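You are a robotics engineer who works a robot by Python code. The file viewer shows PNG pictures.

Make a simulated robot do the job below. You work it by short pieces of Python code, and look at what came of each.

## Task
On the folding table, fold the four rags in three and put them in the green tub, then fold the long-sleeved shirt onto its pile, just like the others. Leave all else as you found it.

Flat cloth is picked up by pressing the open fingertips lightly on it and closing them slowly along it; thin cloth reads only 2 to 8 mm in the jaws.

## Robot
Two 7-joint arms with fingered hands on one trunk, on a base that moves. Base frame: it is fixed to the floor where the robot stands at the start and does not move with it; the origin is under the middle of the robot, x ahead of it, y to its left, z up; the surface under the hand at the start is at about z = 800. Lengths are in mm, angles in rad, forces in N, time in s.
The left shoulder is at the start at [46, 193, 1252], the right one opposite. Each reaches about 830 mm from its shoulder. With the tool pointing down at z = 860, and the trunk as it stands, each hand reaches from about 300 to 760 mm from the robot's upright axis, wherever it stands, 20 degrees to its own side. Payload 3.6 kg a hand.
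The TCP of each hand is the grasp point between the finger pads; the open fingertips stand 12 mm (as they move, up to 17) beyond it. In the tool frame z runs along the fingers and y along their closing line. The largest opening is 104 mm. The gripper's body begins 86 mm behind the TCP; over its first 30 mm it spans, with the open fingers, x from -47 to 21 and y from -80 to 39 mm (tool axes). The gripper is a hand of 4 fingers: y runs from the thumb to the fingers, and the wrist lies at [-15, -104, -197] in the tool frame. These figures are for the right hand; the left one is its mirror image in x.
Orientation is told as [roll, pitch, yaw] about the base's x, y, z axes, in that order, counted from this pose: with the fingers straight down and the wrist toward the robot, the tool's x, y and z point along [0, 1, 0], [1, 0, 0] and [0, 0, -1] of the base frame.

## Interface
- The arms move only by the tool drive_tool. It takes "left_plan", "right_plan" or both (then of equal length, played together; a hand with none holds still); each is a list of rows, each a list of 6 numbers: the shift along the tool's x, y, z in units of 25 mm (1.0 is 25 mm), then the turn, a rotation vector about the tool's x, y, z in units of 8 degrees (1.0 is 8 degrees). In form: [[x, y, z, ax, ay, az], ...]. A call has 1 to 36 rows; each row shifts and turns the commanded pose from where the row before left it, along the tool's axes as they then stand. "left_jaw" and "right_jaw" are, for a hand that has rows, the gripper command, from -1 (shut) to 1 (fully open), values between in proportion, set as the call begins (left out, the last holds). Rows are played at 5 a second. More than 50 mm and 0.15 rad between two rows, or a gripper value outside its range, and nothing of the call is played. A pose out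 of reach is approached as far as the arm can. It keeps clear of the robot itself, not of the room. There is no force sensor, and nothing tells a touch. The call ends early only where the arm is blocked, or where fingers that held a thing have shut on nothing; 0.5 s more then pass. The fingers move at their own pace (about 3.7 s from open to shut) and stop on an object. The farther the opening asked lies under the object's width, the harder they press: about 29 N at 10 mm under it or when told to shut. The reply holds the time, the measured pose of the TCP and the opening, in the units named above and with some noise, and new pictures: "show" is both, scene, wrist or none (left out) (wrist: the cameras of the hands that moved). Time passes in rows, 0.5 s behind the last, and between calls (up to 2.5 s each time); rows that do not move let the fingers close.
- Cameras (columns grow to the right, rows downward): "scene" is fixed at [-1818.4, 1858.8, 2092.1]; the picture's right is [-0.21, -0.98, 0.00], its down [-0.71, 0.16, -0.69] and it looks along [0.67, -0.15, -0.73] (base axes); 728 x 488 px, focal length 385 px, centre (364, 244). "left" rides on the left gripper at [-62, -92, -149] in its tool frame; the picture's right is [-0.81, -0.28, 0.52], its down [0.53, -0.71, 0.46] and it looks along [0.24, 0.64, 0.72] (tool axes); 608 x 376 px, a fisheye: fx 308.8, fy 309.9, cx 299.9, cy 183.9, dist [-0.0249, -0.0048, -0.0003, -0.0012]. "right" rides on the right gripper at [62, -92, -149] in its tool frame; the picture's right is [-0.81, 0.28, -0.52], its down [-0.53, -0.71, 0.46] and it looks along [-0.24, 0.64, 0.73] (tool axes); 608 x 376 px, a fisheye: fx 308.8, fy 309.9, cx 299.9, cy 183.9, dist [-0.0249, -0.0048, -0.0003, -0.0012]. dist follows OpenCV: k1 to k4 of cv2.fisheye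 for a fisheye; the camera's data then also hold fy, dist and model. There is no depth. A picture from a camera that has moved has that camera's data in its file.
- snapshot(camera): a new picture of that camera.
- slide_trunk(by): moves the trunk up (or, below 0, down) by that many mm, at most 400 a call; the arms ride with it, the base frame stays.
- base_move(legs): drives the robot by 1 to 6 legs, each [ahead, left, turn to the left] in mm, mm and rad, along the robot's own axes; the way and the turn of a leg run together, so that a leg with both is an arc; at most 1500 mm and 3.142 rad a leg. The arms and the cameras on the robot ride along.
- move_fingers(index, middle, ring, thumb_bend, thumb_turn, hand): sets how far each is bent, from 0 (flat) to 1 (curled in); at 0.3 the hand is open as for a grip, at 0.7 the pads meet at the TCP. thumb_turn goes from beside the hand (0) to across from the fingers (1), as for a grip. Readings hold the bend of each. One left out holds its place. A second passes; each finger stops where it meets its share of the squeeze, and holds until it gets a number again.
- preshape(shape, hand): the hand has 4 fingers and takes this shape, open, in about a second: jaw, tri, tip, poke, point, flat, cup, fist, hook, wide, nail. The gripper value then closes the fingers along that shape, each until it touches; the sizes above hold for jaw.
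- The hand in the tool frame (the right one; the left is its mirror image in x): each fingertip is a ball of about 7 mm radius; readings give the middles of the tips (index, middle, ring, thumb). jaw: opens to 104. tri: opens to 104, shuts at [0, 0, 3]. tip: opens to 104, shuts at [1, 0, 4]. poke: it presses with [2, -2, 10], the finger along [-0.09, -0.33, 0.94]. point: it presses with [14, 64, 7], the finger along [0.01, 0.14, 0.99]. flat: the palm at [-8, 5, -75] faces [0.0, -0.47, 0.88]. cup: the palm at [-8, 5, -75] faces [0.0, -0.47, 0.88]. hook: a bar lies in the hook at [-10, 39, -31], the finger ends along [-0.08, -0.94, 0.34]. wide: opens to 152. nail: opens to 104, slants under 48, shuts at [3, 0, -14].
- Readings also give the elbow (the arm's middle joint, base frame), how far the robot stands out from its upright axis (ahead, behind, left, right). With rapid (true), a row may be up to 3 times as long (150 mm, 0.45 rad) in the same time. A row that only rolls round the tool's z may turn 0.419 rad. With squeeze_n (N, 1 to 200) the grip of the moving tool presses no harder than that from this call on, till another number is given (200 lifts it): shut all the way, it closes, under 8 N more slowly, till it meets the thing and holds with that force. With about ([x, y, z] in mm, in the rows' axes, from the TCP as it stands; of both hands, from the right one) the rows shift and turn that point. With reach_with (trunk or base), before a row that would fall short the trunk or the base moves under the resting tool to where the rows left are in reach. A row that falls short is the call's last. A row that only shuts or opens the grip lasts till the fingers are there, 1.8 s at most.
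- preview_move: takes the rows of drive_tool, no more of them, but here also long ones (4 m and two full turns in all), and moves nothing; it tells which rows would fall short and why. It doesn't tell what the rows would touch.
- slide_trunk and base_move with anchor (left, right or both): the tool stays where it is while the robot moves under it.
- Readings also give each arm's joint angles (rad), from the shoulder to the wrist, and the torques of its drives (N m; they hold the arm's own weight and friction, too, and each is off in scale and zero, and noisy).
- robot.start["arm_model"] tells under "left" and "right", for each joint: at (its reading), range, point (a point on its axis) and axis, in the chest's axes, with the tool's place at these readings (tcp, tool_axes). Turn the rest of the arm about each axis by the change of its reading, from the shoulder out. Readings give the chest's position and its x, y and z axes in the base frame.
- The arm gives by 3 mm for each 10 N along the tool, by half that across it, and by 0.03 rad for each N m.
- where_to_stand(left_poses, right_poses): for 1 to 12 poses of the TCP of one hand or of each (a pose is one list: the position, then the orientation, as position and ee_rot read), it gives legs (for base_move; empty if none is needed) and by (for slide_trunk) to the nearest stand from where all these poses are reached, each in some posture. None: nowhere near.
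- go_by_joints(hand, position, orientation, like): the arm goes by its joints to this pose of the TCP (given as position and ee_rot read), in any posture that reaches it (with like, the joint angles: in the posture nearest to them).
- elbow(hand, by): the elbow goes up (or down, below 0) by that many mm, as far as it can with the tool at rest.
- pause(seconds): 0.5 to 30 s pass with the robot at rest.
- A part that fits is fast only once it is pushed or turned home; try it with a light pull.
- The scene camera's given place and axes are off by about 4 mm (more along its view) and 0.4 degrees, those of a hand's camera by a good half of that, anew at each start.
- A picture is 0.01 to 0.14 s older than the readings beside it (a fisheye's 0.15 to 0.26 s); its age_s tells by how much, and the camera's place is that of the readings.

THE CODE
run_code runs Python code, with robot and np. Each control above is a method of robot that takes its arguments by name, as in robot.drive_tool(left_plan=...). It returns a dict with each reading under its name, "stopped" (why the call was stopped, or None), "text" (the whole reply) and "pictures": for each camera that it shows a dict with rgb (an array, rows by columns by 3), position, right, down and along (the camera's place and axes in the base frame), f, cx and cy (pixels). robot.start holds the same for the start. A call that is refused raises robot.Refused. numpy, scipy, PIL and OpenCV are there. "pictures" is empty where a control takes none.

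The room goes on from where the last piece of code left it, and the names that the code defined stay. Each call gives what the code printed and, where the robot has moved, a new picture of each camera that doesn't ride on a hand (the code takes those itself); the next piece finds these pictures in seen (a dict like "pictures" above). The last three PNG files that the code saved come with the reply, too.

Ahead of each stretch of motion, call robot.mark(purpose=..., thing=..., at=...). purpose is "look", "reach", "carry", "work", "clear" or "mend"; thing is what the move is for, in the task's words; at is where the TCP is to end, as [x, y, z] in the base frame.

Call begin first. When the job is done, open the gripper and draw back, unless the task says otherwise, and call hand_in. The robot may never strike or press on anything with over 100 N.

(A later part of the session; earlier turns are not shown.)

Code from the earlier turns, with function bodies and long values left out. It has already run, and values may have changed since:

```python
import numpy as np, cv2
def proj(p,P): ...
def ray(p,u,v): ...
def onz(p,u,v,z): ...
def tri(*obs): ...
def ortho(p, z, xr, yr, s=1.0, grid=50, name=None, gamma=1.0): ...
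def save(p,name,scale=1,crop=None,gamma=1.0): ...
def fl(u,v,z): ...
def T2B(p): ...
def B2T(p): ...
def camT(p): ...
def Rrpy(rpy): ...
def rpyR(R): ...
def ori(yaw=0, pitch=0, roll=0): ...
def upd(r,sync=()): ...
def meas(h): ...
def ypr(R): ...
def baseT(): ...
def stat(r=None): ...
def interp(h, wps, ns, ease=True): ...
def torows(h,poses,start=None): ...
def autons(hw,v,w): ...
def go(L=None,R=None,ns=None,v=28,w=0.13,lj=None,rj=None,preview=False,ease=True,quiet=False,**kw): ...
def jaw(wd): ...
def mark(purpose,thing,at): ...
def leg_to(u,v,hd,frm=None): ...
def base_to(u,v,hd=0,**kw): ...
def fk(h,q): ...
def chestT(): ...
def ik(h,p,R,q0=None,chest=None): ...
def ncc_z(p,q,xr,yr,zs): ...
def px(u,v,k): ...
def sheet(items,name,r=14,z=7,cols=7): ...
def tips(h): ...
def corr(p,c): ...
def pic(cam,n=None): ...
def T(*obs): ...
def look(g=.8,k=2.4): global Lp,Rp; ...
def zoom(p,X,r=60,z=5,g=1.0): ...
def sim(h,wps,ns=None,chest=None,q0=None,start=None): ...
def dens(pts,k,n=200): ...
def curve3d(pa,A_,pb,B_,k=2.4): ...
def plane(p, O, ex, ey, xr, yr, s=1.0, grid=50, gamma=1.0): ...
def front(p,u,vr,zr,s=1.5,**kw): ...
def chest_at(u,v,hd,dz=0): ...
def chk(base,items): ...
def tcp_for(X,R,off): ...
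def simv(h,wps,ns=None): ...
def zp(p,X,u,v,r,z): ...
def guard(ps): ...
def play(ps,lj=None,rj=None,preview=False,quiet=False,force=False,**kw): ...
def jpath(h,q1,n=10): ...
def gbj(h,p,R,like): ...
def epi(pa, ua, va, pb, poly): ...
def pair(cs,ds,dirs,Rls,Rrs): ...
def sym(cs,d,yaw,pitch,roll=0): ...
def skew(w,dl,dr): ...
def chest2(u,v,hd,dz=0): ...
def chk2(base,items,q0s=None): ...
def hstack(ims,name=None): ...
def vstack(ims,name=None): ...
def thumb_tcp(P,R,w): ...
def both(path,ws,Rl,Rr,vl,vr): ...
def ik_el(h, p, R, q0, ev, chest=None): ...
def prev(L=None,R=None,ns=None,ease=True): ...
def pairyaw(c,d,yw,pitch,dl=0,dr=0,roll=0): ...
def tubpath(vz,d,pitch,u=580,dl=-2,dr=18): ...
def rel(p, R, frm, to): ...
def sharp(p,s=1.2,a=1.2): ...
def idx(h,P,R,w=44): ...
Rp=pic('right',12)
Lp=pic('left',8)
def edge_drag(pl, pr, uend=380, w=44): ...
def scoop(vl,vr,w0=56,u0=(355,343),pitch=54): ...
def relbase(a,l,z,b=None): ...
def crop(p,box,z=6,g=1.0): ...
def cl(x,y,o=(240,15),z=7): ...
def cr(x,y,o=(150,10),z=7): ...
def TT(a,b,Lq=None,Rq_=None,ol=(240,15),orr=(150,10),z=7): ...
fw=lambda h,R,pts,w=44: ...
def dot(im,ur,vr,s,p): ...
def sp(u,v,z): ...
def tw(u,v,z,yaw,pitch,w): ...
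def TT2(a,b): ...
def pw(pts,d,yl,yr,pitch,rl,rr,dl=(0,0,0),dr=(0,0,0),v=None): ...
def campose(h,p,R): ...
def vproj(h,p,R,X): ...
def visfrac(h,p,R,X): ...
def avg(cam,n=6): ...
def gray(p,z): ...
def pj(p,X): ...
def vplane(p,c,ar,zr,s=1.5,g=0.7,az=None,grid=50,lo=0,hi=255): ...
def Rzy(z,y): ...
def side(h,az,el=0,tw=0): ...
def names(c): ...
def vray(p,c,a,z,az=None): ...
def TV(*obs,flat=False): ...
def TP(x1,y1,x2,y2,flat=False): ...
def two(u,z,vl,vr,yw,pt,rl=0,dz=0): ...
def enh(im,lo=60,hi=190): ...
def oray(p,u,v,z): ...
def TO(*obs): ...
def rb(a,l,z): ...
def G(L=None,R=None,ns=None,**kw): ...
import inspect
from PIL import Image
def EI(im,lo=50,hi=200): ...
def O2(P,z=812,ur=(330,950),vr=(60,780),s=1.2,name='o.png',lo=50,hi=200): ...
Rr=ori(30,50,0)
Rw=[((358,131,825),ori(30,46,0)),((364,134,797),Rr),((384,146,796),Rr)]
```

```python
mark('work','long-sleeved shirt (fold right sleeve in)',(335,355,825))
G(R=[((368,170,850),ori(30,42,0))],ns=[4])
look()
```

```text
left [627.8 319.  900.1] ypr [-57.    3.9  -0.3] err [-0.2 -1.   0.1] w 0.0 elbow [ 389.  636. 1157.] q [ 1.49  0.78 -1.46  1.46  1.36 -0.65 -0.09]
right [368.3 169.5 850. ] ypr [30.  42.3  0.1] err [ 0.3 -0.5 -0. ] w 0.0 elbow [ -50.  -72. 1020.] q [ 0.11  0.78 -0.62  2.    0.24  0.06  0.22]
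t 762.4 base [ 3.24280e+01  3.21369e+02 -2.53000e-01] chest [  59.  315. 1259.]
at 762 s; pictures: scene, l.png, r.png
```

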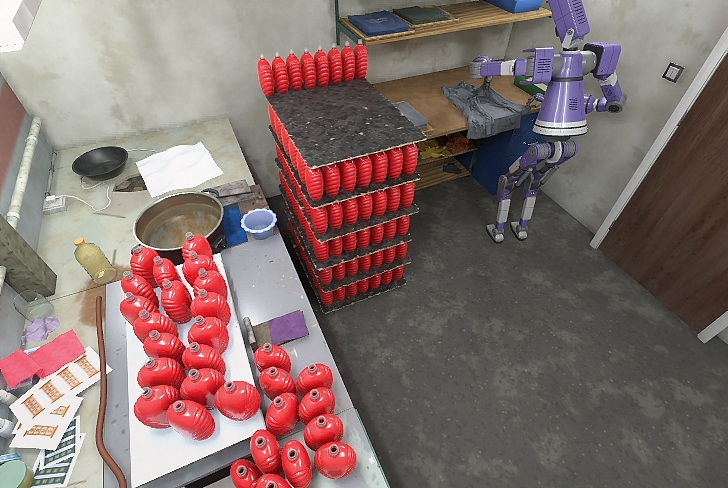

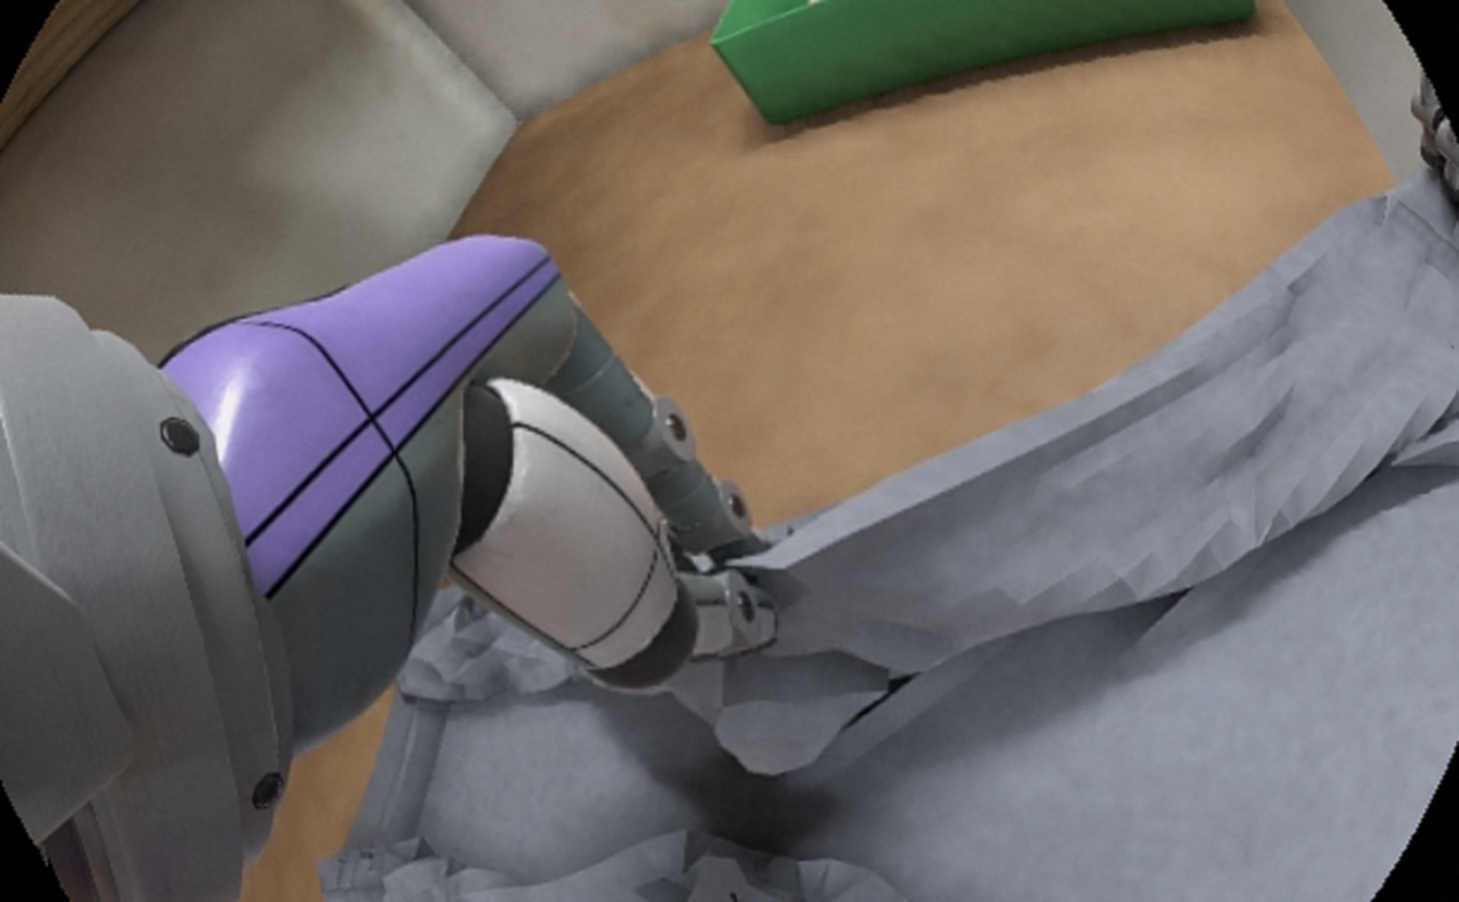

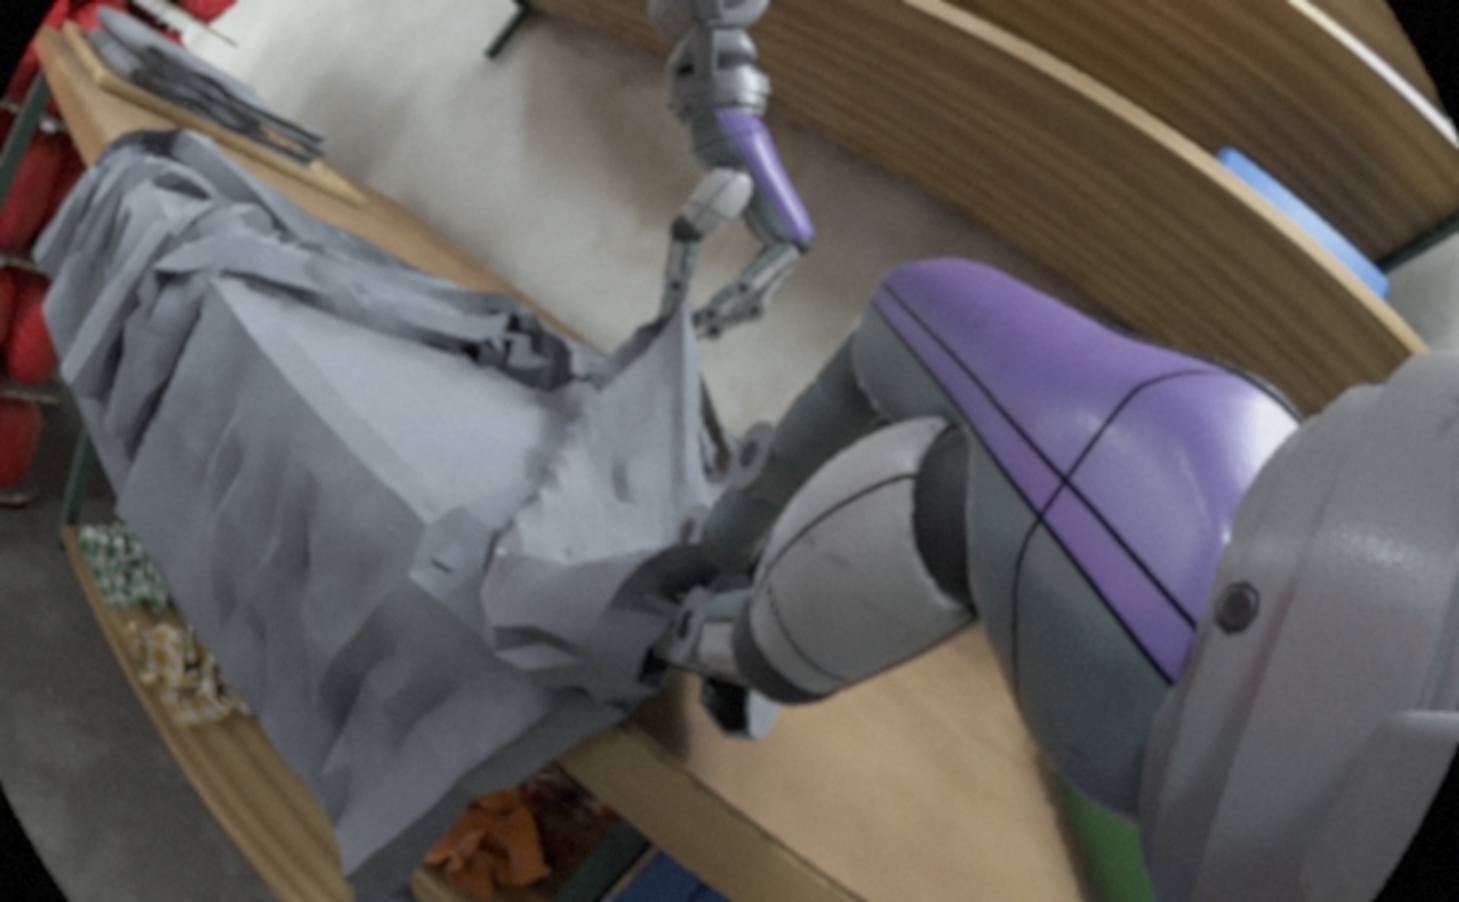

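```python
for yw,pt in ((30,25),(40,20),(45,15),(35,10)):
    Rw=[((345,250,875),ori((30+yw)/2,(42+pt)/2,0)),((328,335,860),ori(yw,pt,0)),((325,352,825),ori(yw,pt,0))]
    s=sim('right',Rw,[4,4,3]); print(campose('right',np.array(Rw[-1][0],float),Rw[-1][1]) if False else '')
```

```text
right maxerr 0.0 q [ 0.    0.25 -0.81  2.09 -0.16 -0.61  0.09] elbow [-63.  90. 955.] v range -68.0 90.0 zmin 955.0 wrist [220. 274. 934.]

right maxerr 0.0 q [ 0.25  0.38 -0.95  2.11  0.05 -0.75  0.11] elbow [ -2.  36. 953.] v range -76.0 36.0 zmin 953.0 wrist [243. 264. 945.]

right maxerr 0.0 q [ 0.4   0.4  -1.04  2.11  0.17 -0.87  0.11] elbow [ 37.  19. 957.] v range -80.0 19.0 zmin 957.0 wrist [259. 265. 955.]

right maxerr 0.0 q [ 0.28  0.26 -0.96  2.12 -0.02 -1.06  0.17] elbow [ 14.  67. 944.] v range -74.0 67.0 zmin 944.0 wrist [254. 284. 964.]
at 762 s; pictures: none, as the robot has not moved
```

```python
Rw=[((348,250,872),ori(35,31,0)),((332,330,858),ori(40,22,0)),((328,350,832),ori(40,22,0))]
Lw=[((627,345,892),ori(-55,4,0)),((626,385,868),ori(-52,5,0)),((626,398,846),ori(-51,5,0))]
G(L=Lw,R=Rw,ns=[4,4,3])
look()
O2((Lp,Rp),812,(300,950),(100,620),1.6,lo=30,hi=180)
```

```text
left [625.9 396.9 846. ] ypr [-51.   5.  -0.] err [-0.1 -1.1 -0. ] w 0.0 elbow [ 358.  675. 1142.] q [ 1.34  0.92 -1.44  1.45  1.38 -0.49 -0.16]
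right [329.1 350.  831.6] ypr [39.9 22.3  0. ] err [ 1.1 -0.  -0.4] w 0.0 elbow [ -4.  31. 954.] q [ 0.24  0.39 -0.94  2.12  0.06 -0.71  0.1 ]
t 765.1 base [ 3.24280e+01  3.21369e+02 -2.53000e-01] chest [  59.  315. 1259.]
at 765 s; pictures: scene, l.png, r.png, o.png
```

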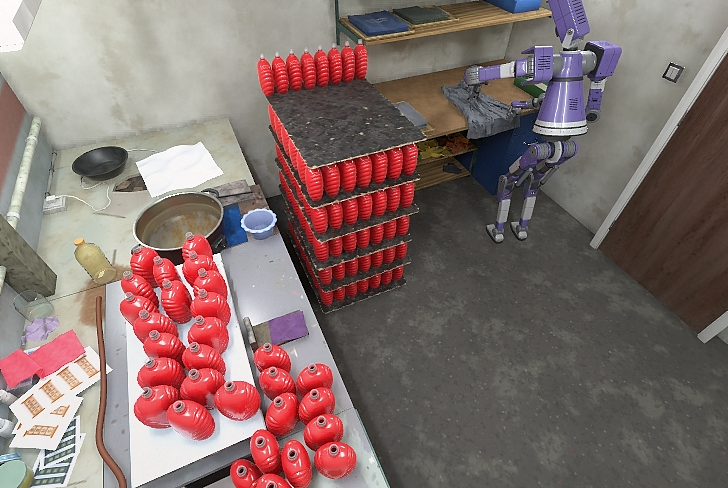

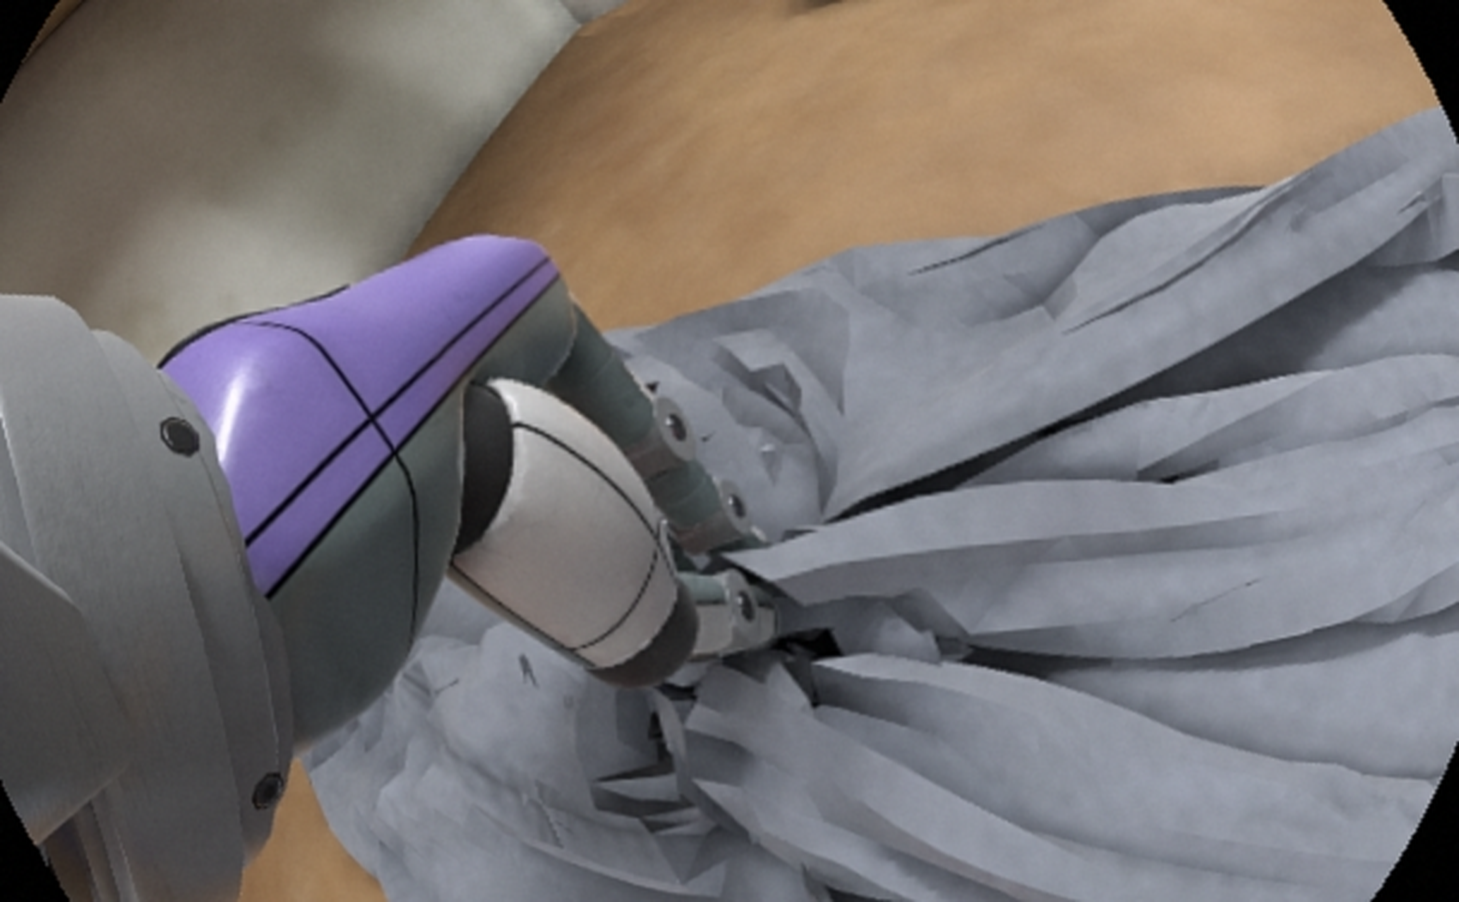

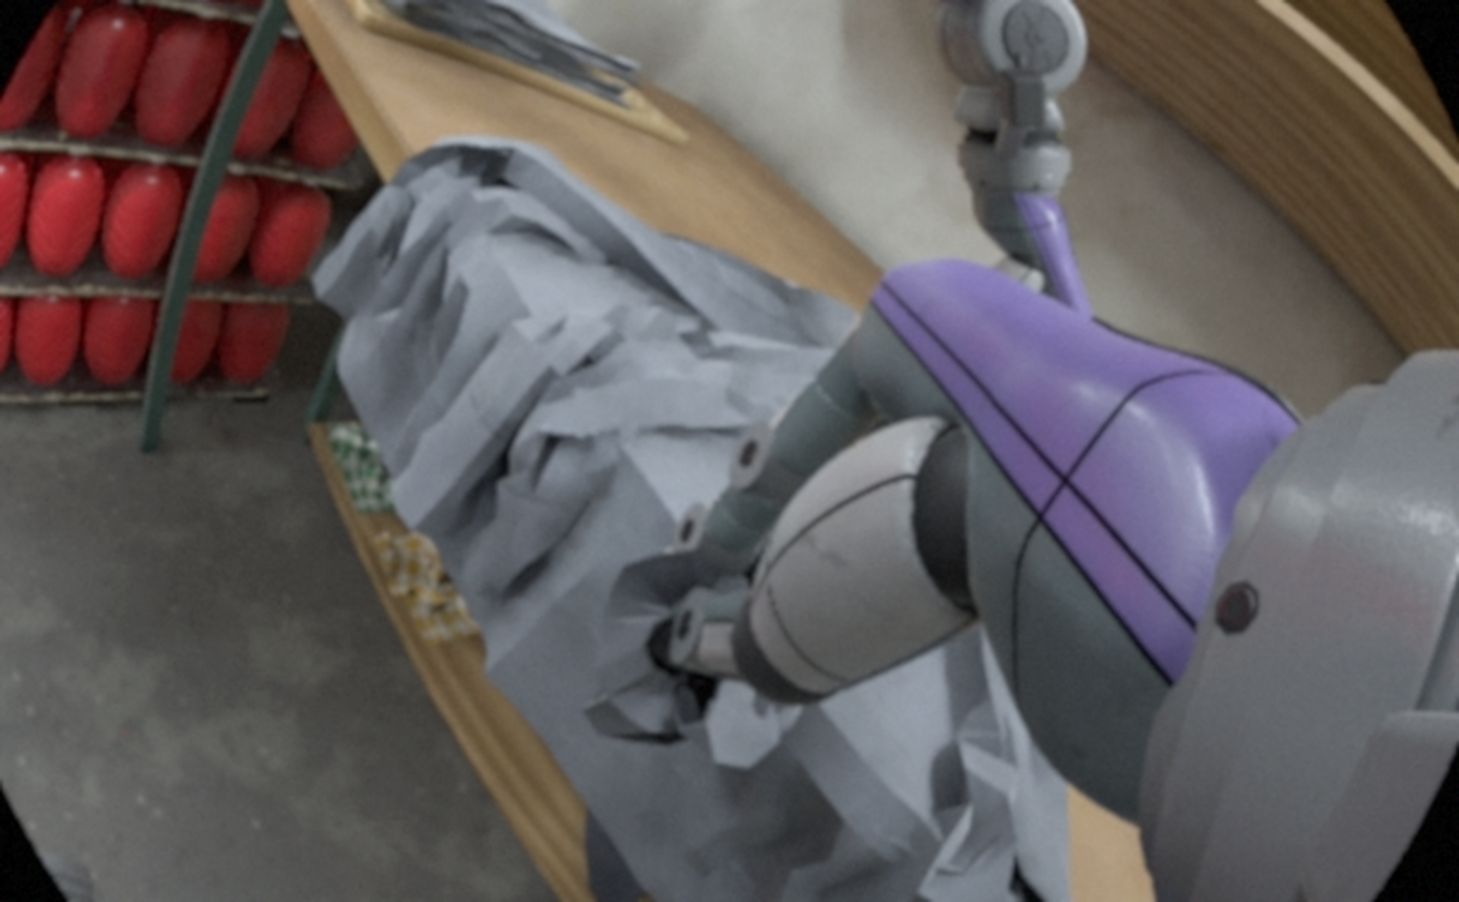

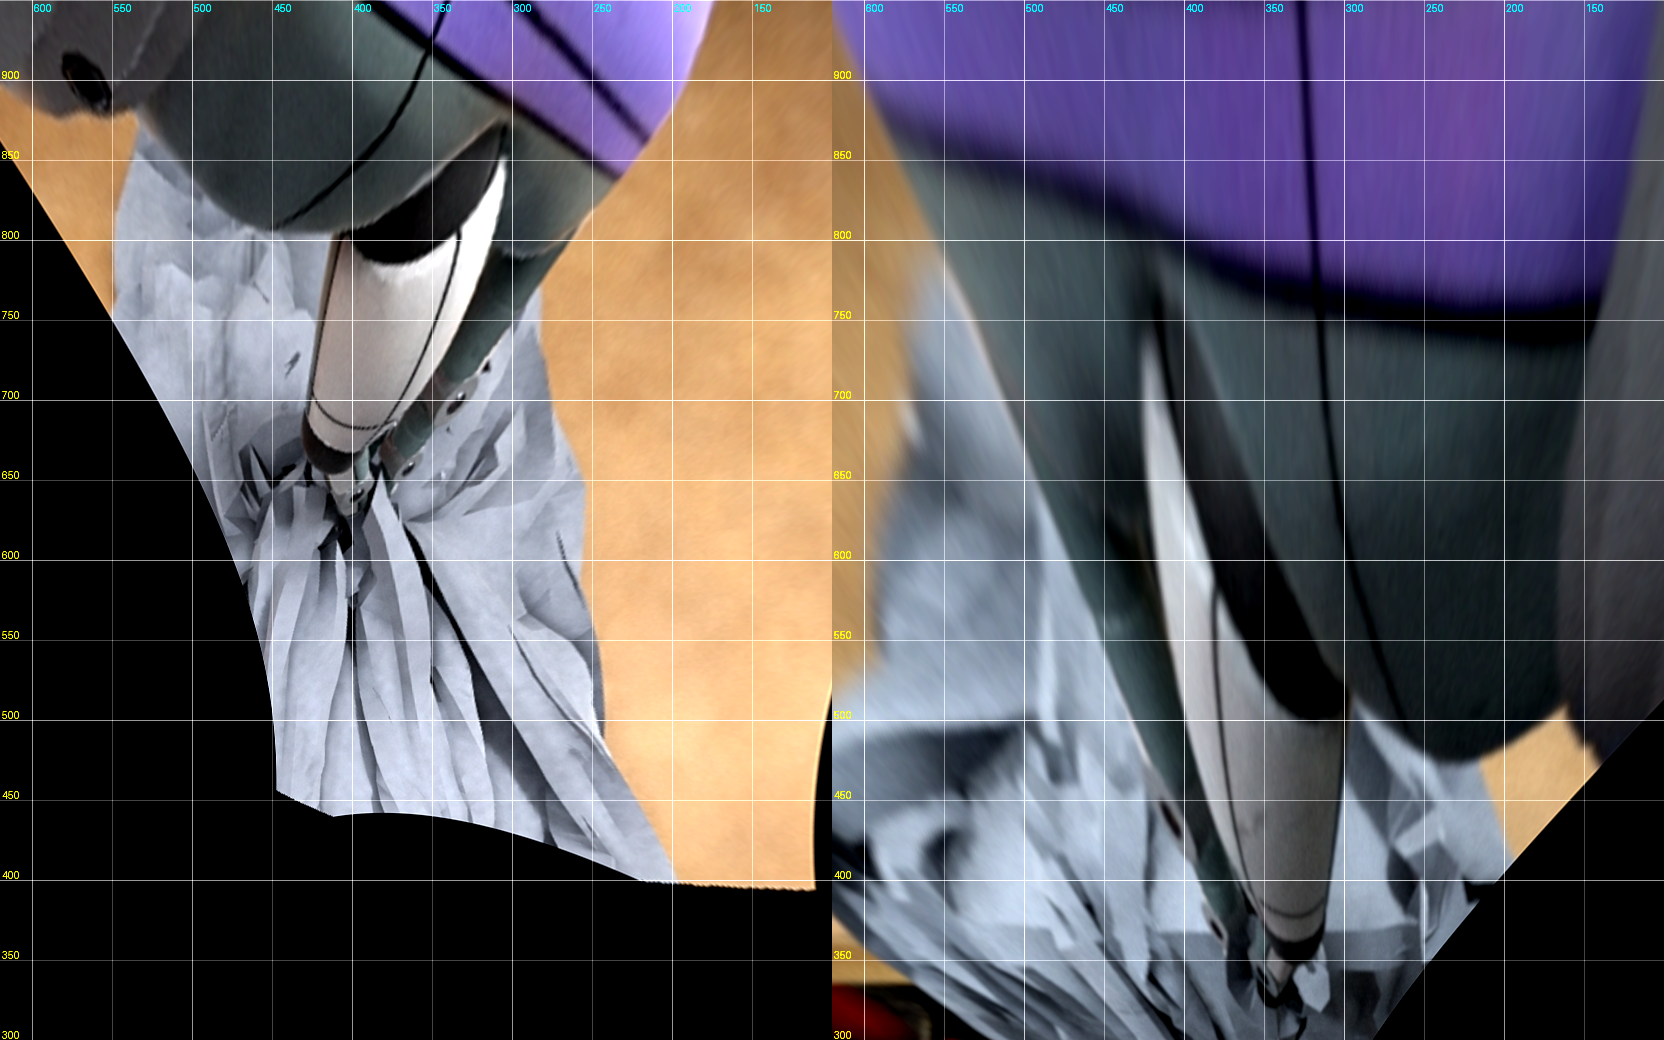

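```python
G(L=[((626,398,838),ori(-51,5,0))],R=[((330,350,815),ori(40,22,0))],ns=[2],quiet=True)
mark('clear','long-sleeved shirt',(600,520,1040))
G(L=[((626,398,838),ori(-51,5,0))],R=[((328,349,815),ori(40,22,0))],ns=[6],lj=jaw(32),rj=jaw(36),ease=False,quiet=True)
Lw=[((626,400,890),ori(-51,5,0)),((625,480,1040),ori(-48,2,8))]
Rw=[((322,335,875),ori(40,20,0)),((490,110,1040),ori(32,2,-8))]
s=sim('right',Rw,[4,10])
```

```text
right maxerr 0.0 q [ 1.06  0.51 -0.52  2.04  0.83 -1.6  -0.  ] elbow [ 193.  -62. 1060.] v range -63.0 31.0 zmin 956.0 wrist [ 421.   75. 1191.]
at 772 s; pictures: scene
```

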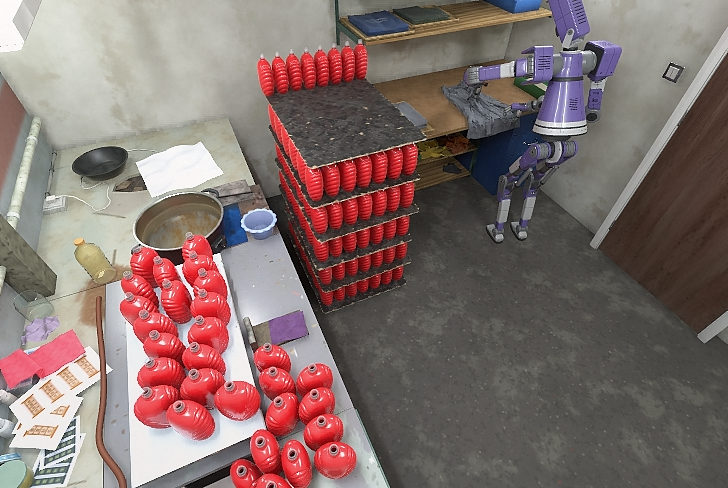

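```python
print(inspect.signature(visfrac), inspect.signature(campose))
pts=np.array([(u,v,820) for u in range(700,911,30) for v in range(270,561,30)],float)
for (u,dv,z,yw,pt,rl) in ((600,220,1030,35,15,10),(600,220,1030,25,15,10),(620,200,1010,25,20,5),(600,230,1050,40,12,10),(640,200,1010,20,20,10)):
    Lq,Rq=two(u,z,412+dv,412-dv,yw,pt,rl)
    print((u,dv,z,yw,pt,rl),visfrac('left',np.array(Lq[0],float),Lq[1],pts),visfrac('right',np.array(Rq[0],float),Rq[1],pts))
    chk2((125,412,0,0),[('right',Rq[0],Rq[1])])
# flat hand reach
for pt in (10,20,28):
    for ut in (840,860,880,900,920):
        R_=ori(12,pt,0); tipo=np.array([-8,105,-22.])
        M=R_ if isinstance(R_,np.ndarray) else R_.as_matrix()
        p=np.array([ut,412-90,822])-M@tipo
        print(pt,ut,p.round(0),end=' '); chk2((125,412,0,0),[('right',p,R_)])
```

```text
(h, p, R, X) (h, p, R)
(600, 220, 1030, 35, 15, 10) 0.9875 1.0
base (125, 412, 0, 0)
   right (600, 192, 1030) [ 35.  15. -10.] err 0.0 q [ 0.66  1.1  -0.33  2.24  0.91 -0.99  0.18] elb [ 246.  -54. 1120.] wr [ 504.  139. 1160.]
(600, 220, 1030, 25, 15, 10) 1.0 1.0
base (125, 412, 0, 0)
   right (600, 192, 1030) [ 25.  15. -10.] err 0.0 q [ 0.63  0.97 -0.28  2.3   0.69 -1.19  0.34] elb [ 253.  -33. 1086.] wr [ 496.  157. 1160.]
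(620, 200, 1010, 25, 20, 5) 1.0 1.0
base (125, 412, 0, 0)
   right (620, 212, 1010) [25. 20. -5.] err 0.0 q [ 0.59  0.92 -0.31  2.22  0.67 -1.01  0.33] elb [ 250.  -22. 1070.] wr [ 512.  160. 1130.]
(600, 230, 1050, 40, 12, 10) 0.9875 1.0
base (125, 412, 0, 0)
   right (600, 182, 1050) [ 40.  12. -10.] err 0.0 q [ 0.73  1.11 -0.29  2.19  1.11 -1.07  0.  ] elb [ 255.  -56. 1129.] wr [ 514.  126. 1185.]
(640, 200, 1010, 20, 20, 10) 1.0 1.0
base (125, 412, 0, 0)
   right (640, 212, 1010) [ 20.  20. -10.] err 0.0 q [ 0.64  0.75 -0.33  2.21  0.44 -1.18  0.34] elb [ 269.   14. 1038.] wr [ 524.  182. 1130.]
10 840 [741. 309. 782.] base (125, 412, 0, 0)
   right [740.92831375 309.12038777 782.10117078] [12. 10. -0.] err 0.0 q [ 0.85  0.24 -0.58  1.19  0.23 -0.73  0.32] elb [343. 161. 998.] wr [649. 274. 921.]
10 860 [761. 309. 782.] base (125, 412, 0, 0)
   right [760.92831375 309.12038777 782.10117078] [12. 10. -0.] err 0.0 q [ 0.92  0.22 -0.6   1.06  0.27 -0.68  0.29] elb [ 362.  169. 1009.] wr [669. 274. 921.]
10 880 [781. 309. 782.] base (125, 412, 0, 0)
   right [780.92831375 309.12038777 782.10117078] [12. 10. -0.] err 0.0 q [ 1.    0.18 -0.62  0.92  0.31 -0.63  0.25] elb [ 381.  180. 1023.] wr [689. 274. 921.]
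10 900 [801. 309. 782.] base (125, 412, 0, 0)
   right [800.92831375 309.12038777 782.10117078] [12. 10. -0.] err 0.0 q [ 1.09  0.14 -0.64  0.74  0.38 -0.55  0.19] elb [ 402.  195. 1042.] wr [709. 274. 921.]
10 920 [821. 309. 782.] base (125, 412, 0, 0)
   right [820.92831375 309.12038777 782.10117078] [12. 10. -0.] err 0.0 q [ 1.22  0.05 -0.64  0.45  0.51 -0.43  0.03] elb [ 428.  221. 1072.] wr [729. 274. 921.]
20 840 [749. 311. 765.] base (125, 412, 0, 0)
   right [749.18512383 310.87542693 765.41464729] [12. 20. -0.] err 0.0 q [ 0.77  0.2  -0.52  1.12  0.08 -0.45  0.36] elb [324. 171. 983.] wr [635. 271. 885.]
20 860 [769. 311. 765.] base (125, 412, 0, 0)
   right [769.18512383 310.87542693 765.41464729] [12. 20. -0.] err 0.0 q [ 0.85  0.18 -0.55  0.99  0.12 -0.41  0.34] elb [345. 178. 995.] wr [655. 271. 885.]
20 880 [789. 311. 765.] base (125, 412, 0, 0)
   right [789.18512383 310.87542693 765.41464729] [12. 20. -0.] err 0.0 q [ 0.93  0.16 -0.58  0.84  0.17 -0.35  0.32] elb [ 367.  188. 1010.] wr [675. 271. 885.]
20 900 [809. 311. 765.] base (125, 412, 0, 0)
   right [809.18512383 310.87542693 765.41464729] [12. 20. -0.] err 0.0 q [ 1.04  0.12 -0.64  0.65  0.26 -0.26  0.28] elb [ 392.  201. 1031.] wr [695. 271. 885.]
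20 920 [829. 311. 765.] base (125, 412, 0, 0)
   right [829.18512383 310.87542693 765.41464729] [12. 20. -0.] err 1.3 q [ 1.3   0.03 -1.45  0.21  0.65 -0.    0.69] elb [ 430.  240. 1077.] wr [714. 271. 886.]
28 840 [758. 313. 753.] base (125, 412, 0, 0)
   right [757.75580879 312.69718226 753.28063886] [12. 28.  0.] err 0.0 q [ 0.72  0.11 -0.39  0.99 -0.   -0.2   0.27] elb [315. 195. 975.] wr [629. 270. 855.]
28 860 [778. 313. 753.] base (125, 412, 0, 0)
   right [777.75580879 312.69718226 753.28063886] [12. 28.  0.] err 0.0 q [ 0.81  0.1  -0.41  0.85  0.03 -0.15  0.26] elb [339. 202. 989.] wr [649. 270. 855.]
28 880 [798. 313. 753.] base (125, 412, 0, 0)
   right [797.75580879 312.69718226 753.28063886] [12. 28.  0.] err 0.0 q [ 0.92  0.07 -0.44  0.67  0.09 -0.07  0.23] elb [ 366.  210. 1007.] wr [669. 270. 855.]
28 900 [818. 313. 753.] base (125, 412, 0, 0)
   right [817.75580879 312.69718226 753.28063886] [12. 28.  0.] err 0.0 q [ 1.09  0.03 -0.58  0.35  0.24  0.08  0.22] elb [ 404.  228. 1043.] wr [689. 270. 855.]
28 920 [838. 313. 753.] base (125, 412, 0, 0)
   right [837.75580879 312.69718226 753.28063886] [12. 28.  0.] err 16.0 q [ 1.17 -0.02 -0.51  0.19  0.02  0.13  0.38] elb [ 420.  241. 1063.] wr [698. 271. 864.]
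at 772 s; pictures: none, as the robot has not moved
```

```python
hd=-14.5
Lw=[((626,400,890),ori(-51,5,0)),(rb(500,200,1010),ori(-25+hd,20,5))]
Rw=[((322,335,875),ori(40,20,0)),(rb(500,-200,1010),ori(25+hd,20,-5))]
print(Lw[1][0],Rw[1][0])
s=sim('right',Rw,[4,11])
G(L=Lw,R=Rw,ns=[4,11])
mark('reach','long-sleeved shirt (shoulders)',(720,412,790))
base_to(120,412,0)
look()
O2((Lp,Rp),820,(380,950),(150,680),1.7,lo=30,hi=190)
```

```text
[ 566.57300159  389.8471322  1010.        ] [ 466.44917005    2.58079187 1010.        ]
right maxerr 0.0 q [ 0.58  0.85 -0.26  2.2   0.67 -1.05  0.26] elbow [  50. -118. 1054.] v range -121.0 31.0 zmin 956.0 wrist [ 349.  -21. 1130.]
Traceback (most recent call last):
  File "code320", line 6, in <module>
    G(L=Lw,R=Rw,ns=[4,11])
    ~^^^^^^^^^^^^^^^^^^^^^
  File "code276", line 6, in G
    return go(L=L,R=R,ns=ns,**kw)
  File "code70", line 16, in play
    return _play(ps,lj,rj,preview,quiet,**kw)
AssertionError: row too long
at 772 s; pictures: scene
```

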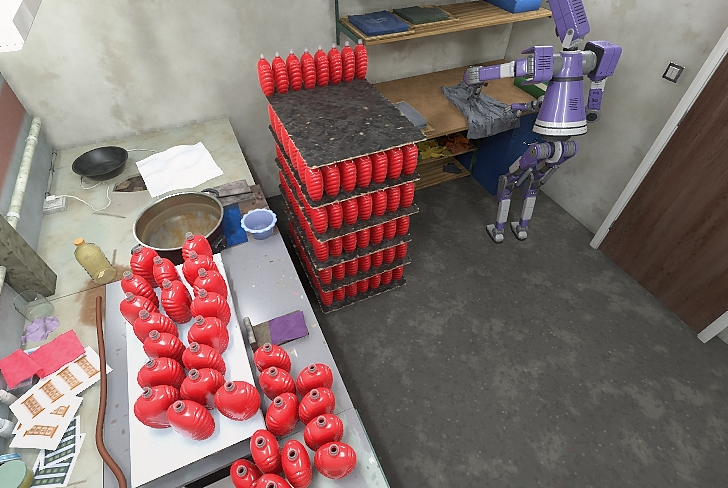

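```python
mark('clear','long-sleeved shirt',(567,390,1010))
Lw=[((626,400,890),ori(-51,5,0)),(rb(500,185,1010),ori(-25+hd,20,5))]
Rw=[((322,335,875),ori(40,20,0)),(rb(500,-185,1010),ori(25+hd,20,-5))]
G(L=Lw,R=Rw,ns=[4,14])
mark('reach','long-sleeved shirt (shoulders)',(720,412,790))
base_to(120,412,0)
look()
O2((Lp,Rp),820,(380,950),(150,680),1.7,lo=30,hi=190)
```

```text
left [ 563.1  375.5 1009.9] ypr [-39.6  19.9   4.9] err [ 0.3  0.2 -0.1] w 33.2 elbow [ 311.  740. 1185.] q [ 1.33  1.21 -1.24  2.21  0.52 -0.77  0.87]
right [ 470.9   17.2 1010.2] ypr [10.3 20.2 -4.9] err [0.7 0.1 0.2] w 37.5 elbow [  60. -111. 1046.] q [ 0.61  0.81 -0.3   2.22  0.62 -1.09  0.29]
t 775.8 base [ 3.24280e+01  3.21369e+02 -2.53000e-01] chest [  59.  315. 1258.]
left [ 621.4  598.1 1009.6] ypr [-25.   19.8   4.8] err [0. 0. 0.] w 33.2 elbow [ 284.  887. 1185.] q [ 1.33  1.21 -1.24  2.21  0.52 -0.77  0.87]
right [ 623.2  227.7 1010.2] ypr [25.  20.2 -5. ] err [0. 0. 0.] w 37.5 elbow [ 258.   -0. 1046.] q [ 0.61  0.81 -0.3   2.21  0.62 -1.09  0.28]
t 777.6 base [1.23311e+02 4.12952e+02 1.10000e-02] chest [ 149.  412. 1258.]
at 778 s; pictures: scene, l.png, r.png, o.png
```

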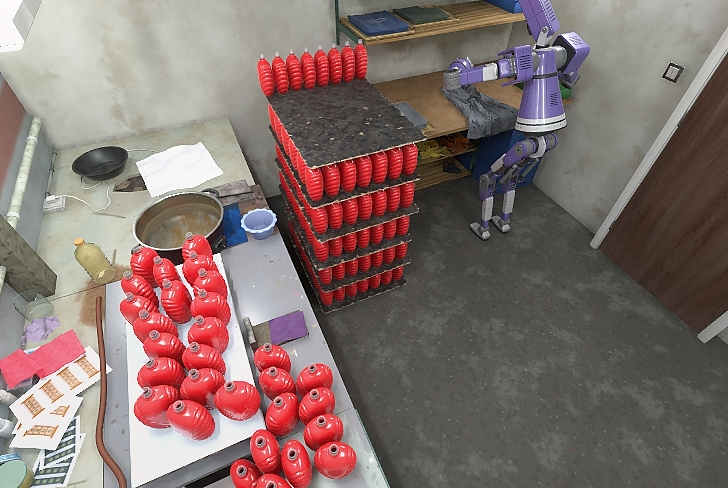

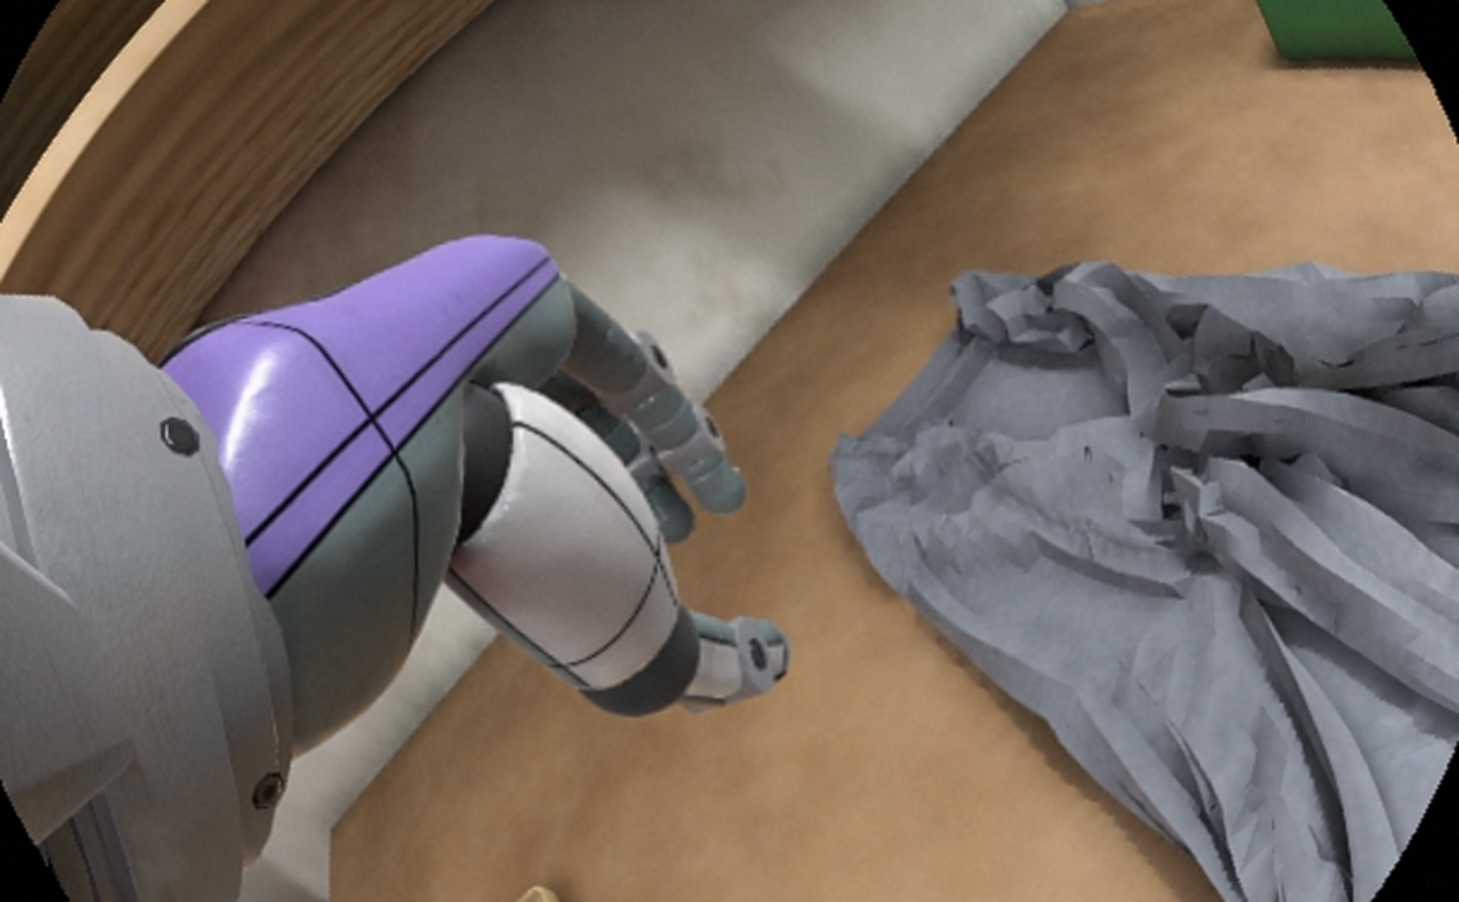

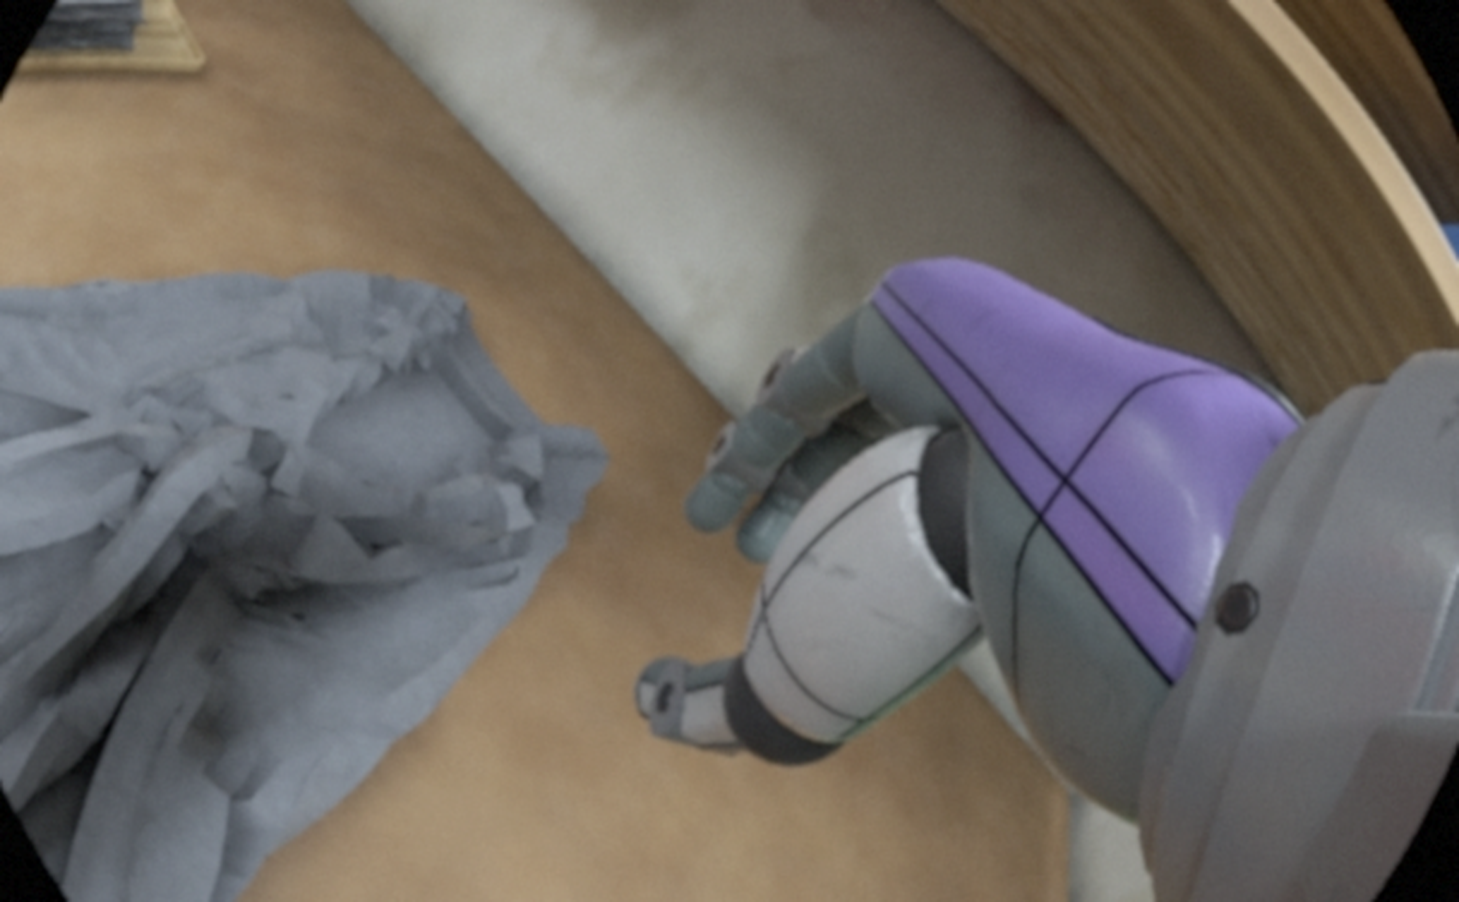

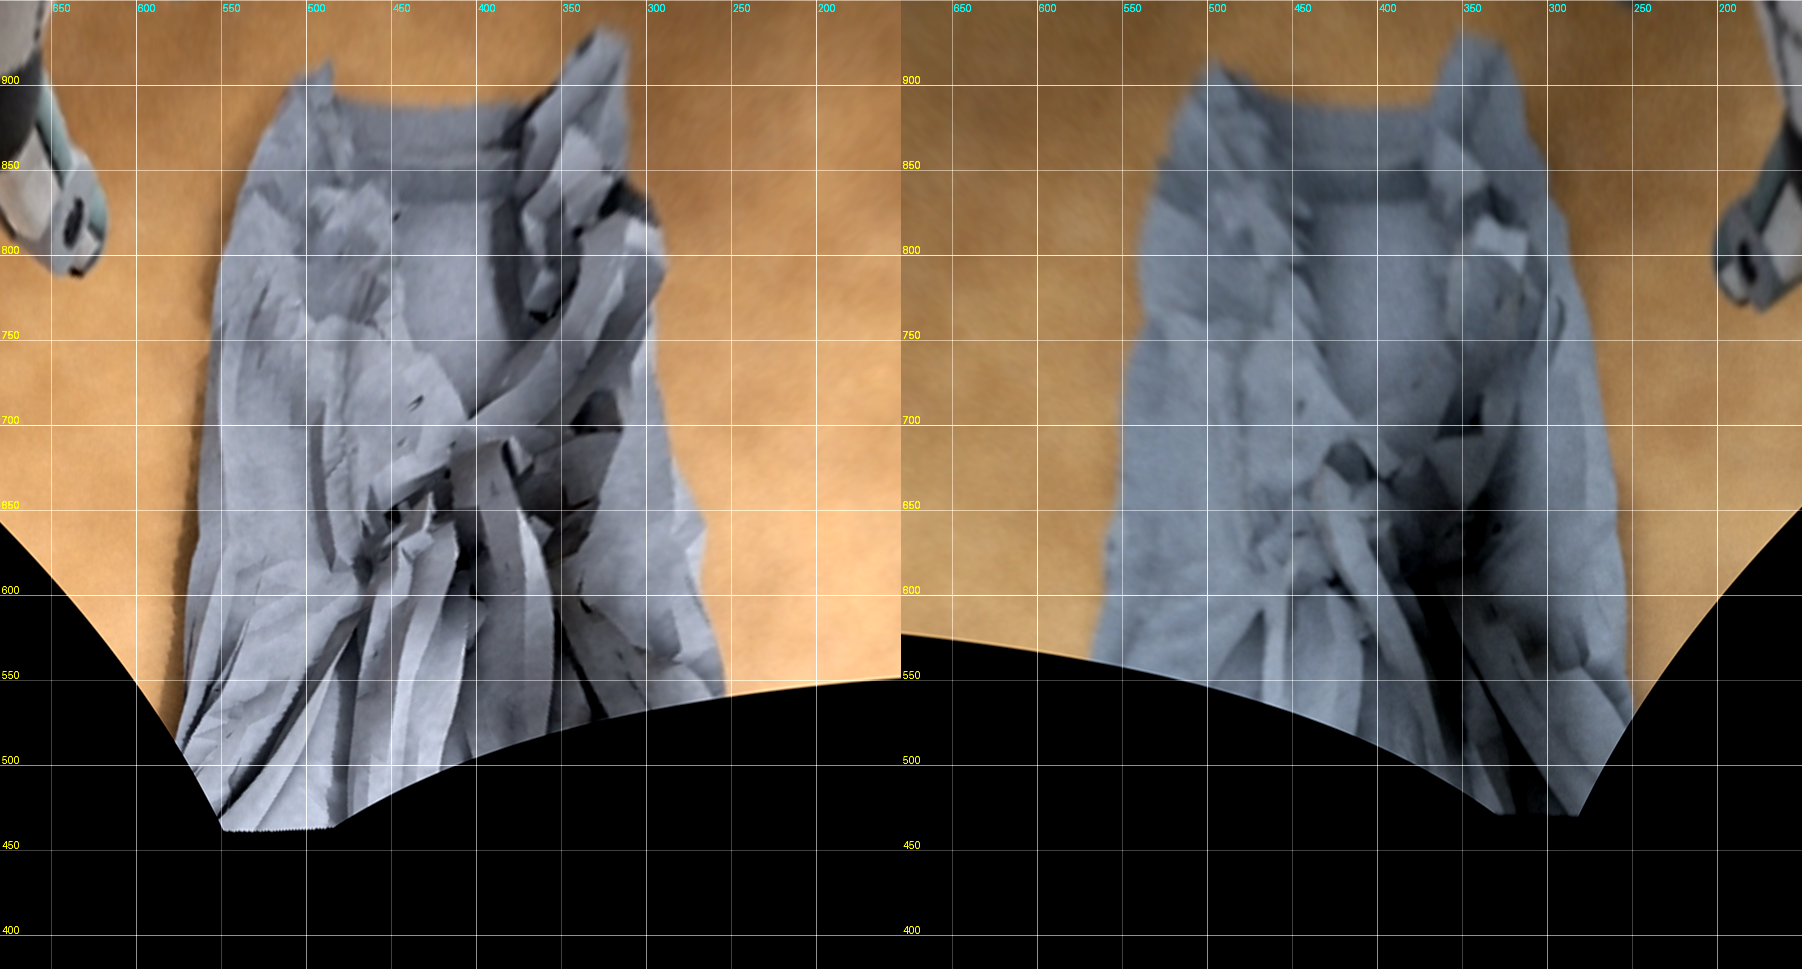

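```python
import cv2
PT8=(Lp,Rp)
def hmap(P,ur,vr,zs,s=1.0,win=13,name='h.png',zlo=800,zhi=880):
    cs=[]
    for z in zs:
        ims=[]
        for p in P:
            im=np.asarray(ortho(p,z,ur,vr,s,grid=10000)).astype(np.float32)
            g=im.mean(2); m=(g>3).astype(np.float32)
            g=np.log(g+5); g=cv2.GaussianBlur(g,(0,0),1.6*s)
            ims.append((g,m))
        (a,ma),(b,mb)=ims
        f=lambda x: cv2.GaussianBlur(x,(0,0),win*s/2)
        a0=a-cv2.GaussianBlur(a,(0,0),7*s); b0=b-cv2.GaussianBlur(b,(0,0),7*s)
        c=f(a0*b0)/np.sqrt(f(a0*a0)*f(b0*b0)+1e-9)
        cs.append(c*cv2.erode(ma*mb,np.ones((15,15))))
    cs=np.array(cs); k=cs.argmax(0); best=cs.max(0); Z=np.array(zs)[k].astype(float)
    col=cv2.applyColorMap(np.clip((Z-zlo)/(zhi-zlo)*255,0,255).astype(np.uint8),cv2.COLORMAP_JET)[:,:,::-1].copy()
    col[best<0.5]=0
    col=cv2.resize(col,None,fx=1.7/s,fy=1.7/s,interpolation=cv2.INTER_NEAREST)
    k_=1.7
    for u in range(int(np.ceil(ur[0]/50)*50),int(ur[1]),50):
        y=int((ur[1]-u)*k_); cv2.line(col,(0,y),(col.shape[1],y),(255,255,255),1); cv2.putText(col,str(u),(2,y-2),0,0.45,(255,255,255),1)
    for v in range(int(np.ceil(vr[0]/50)*50),int(vr[1]),50):
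        x=int((vr[1]-v)*k_); cv2.line(col,(x,0),(x,col.shape[0]),(255,255,255),1); cv2.putText(col,str(v),(x+2,12),0,0.45,(255,255,255),1)
    bar=cv2.applyColorMap(np.repeat(np.linspace(255,0,col.shape[0]).astype(np.uint8)[:,None],50,1),cv2.COLORMAP_JET)[:,:,::-1].copy()
    for z in range(zlo,zhi+1,10): cv2.putText(bar,str(z),(4,int(np.clip((zhi-z)/(zhi-zlo)*col.shape[0],12,col.shape[0]-3))),0,0.5,(0,0,0),1)
    Image.fromarray(np.hstack([col,bar])).save(name)
    return Z,best
Z,B=hmap(PT8,(480,950),(220,620),list(range(798,882,3)))
```

```text
at 778 s; pictures: h.png
```

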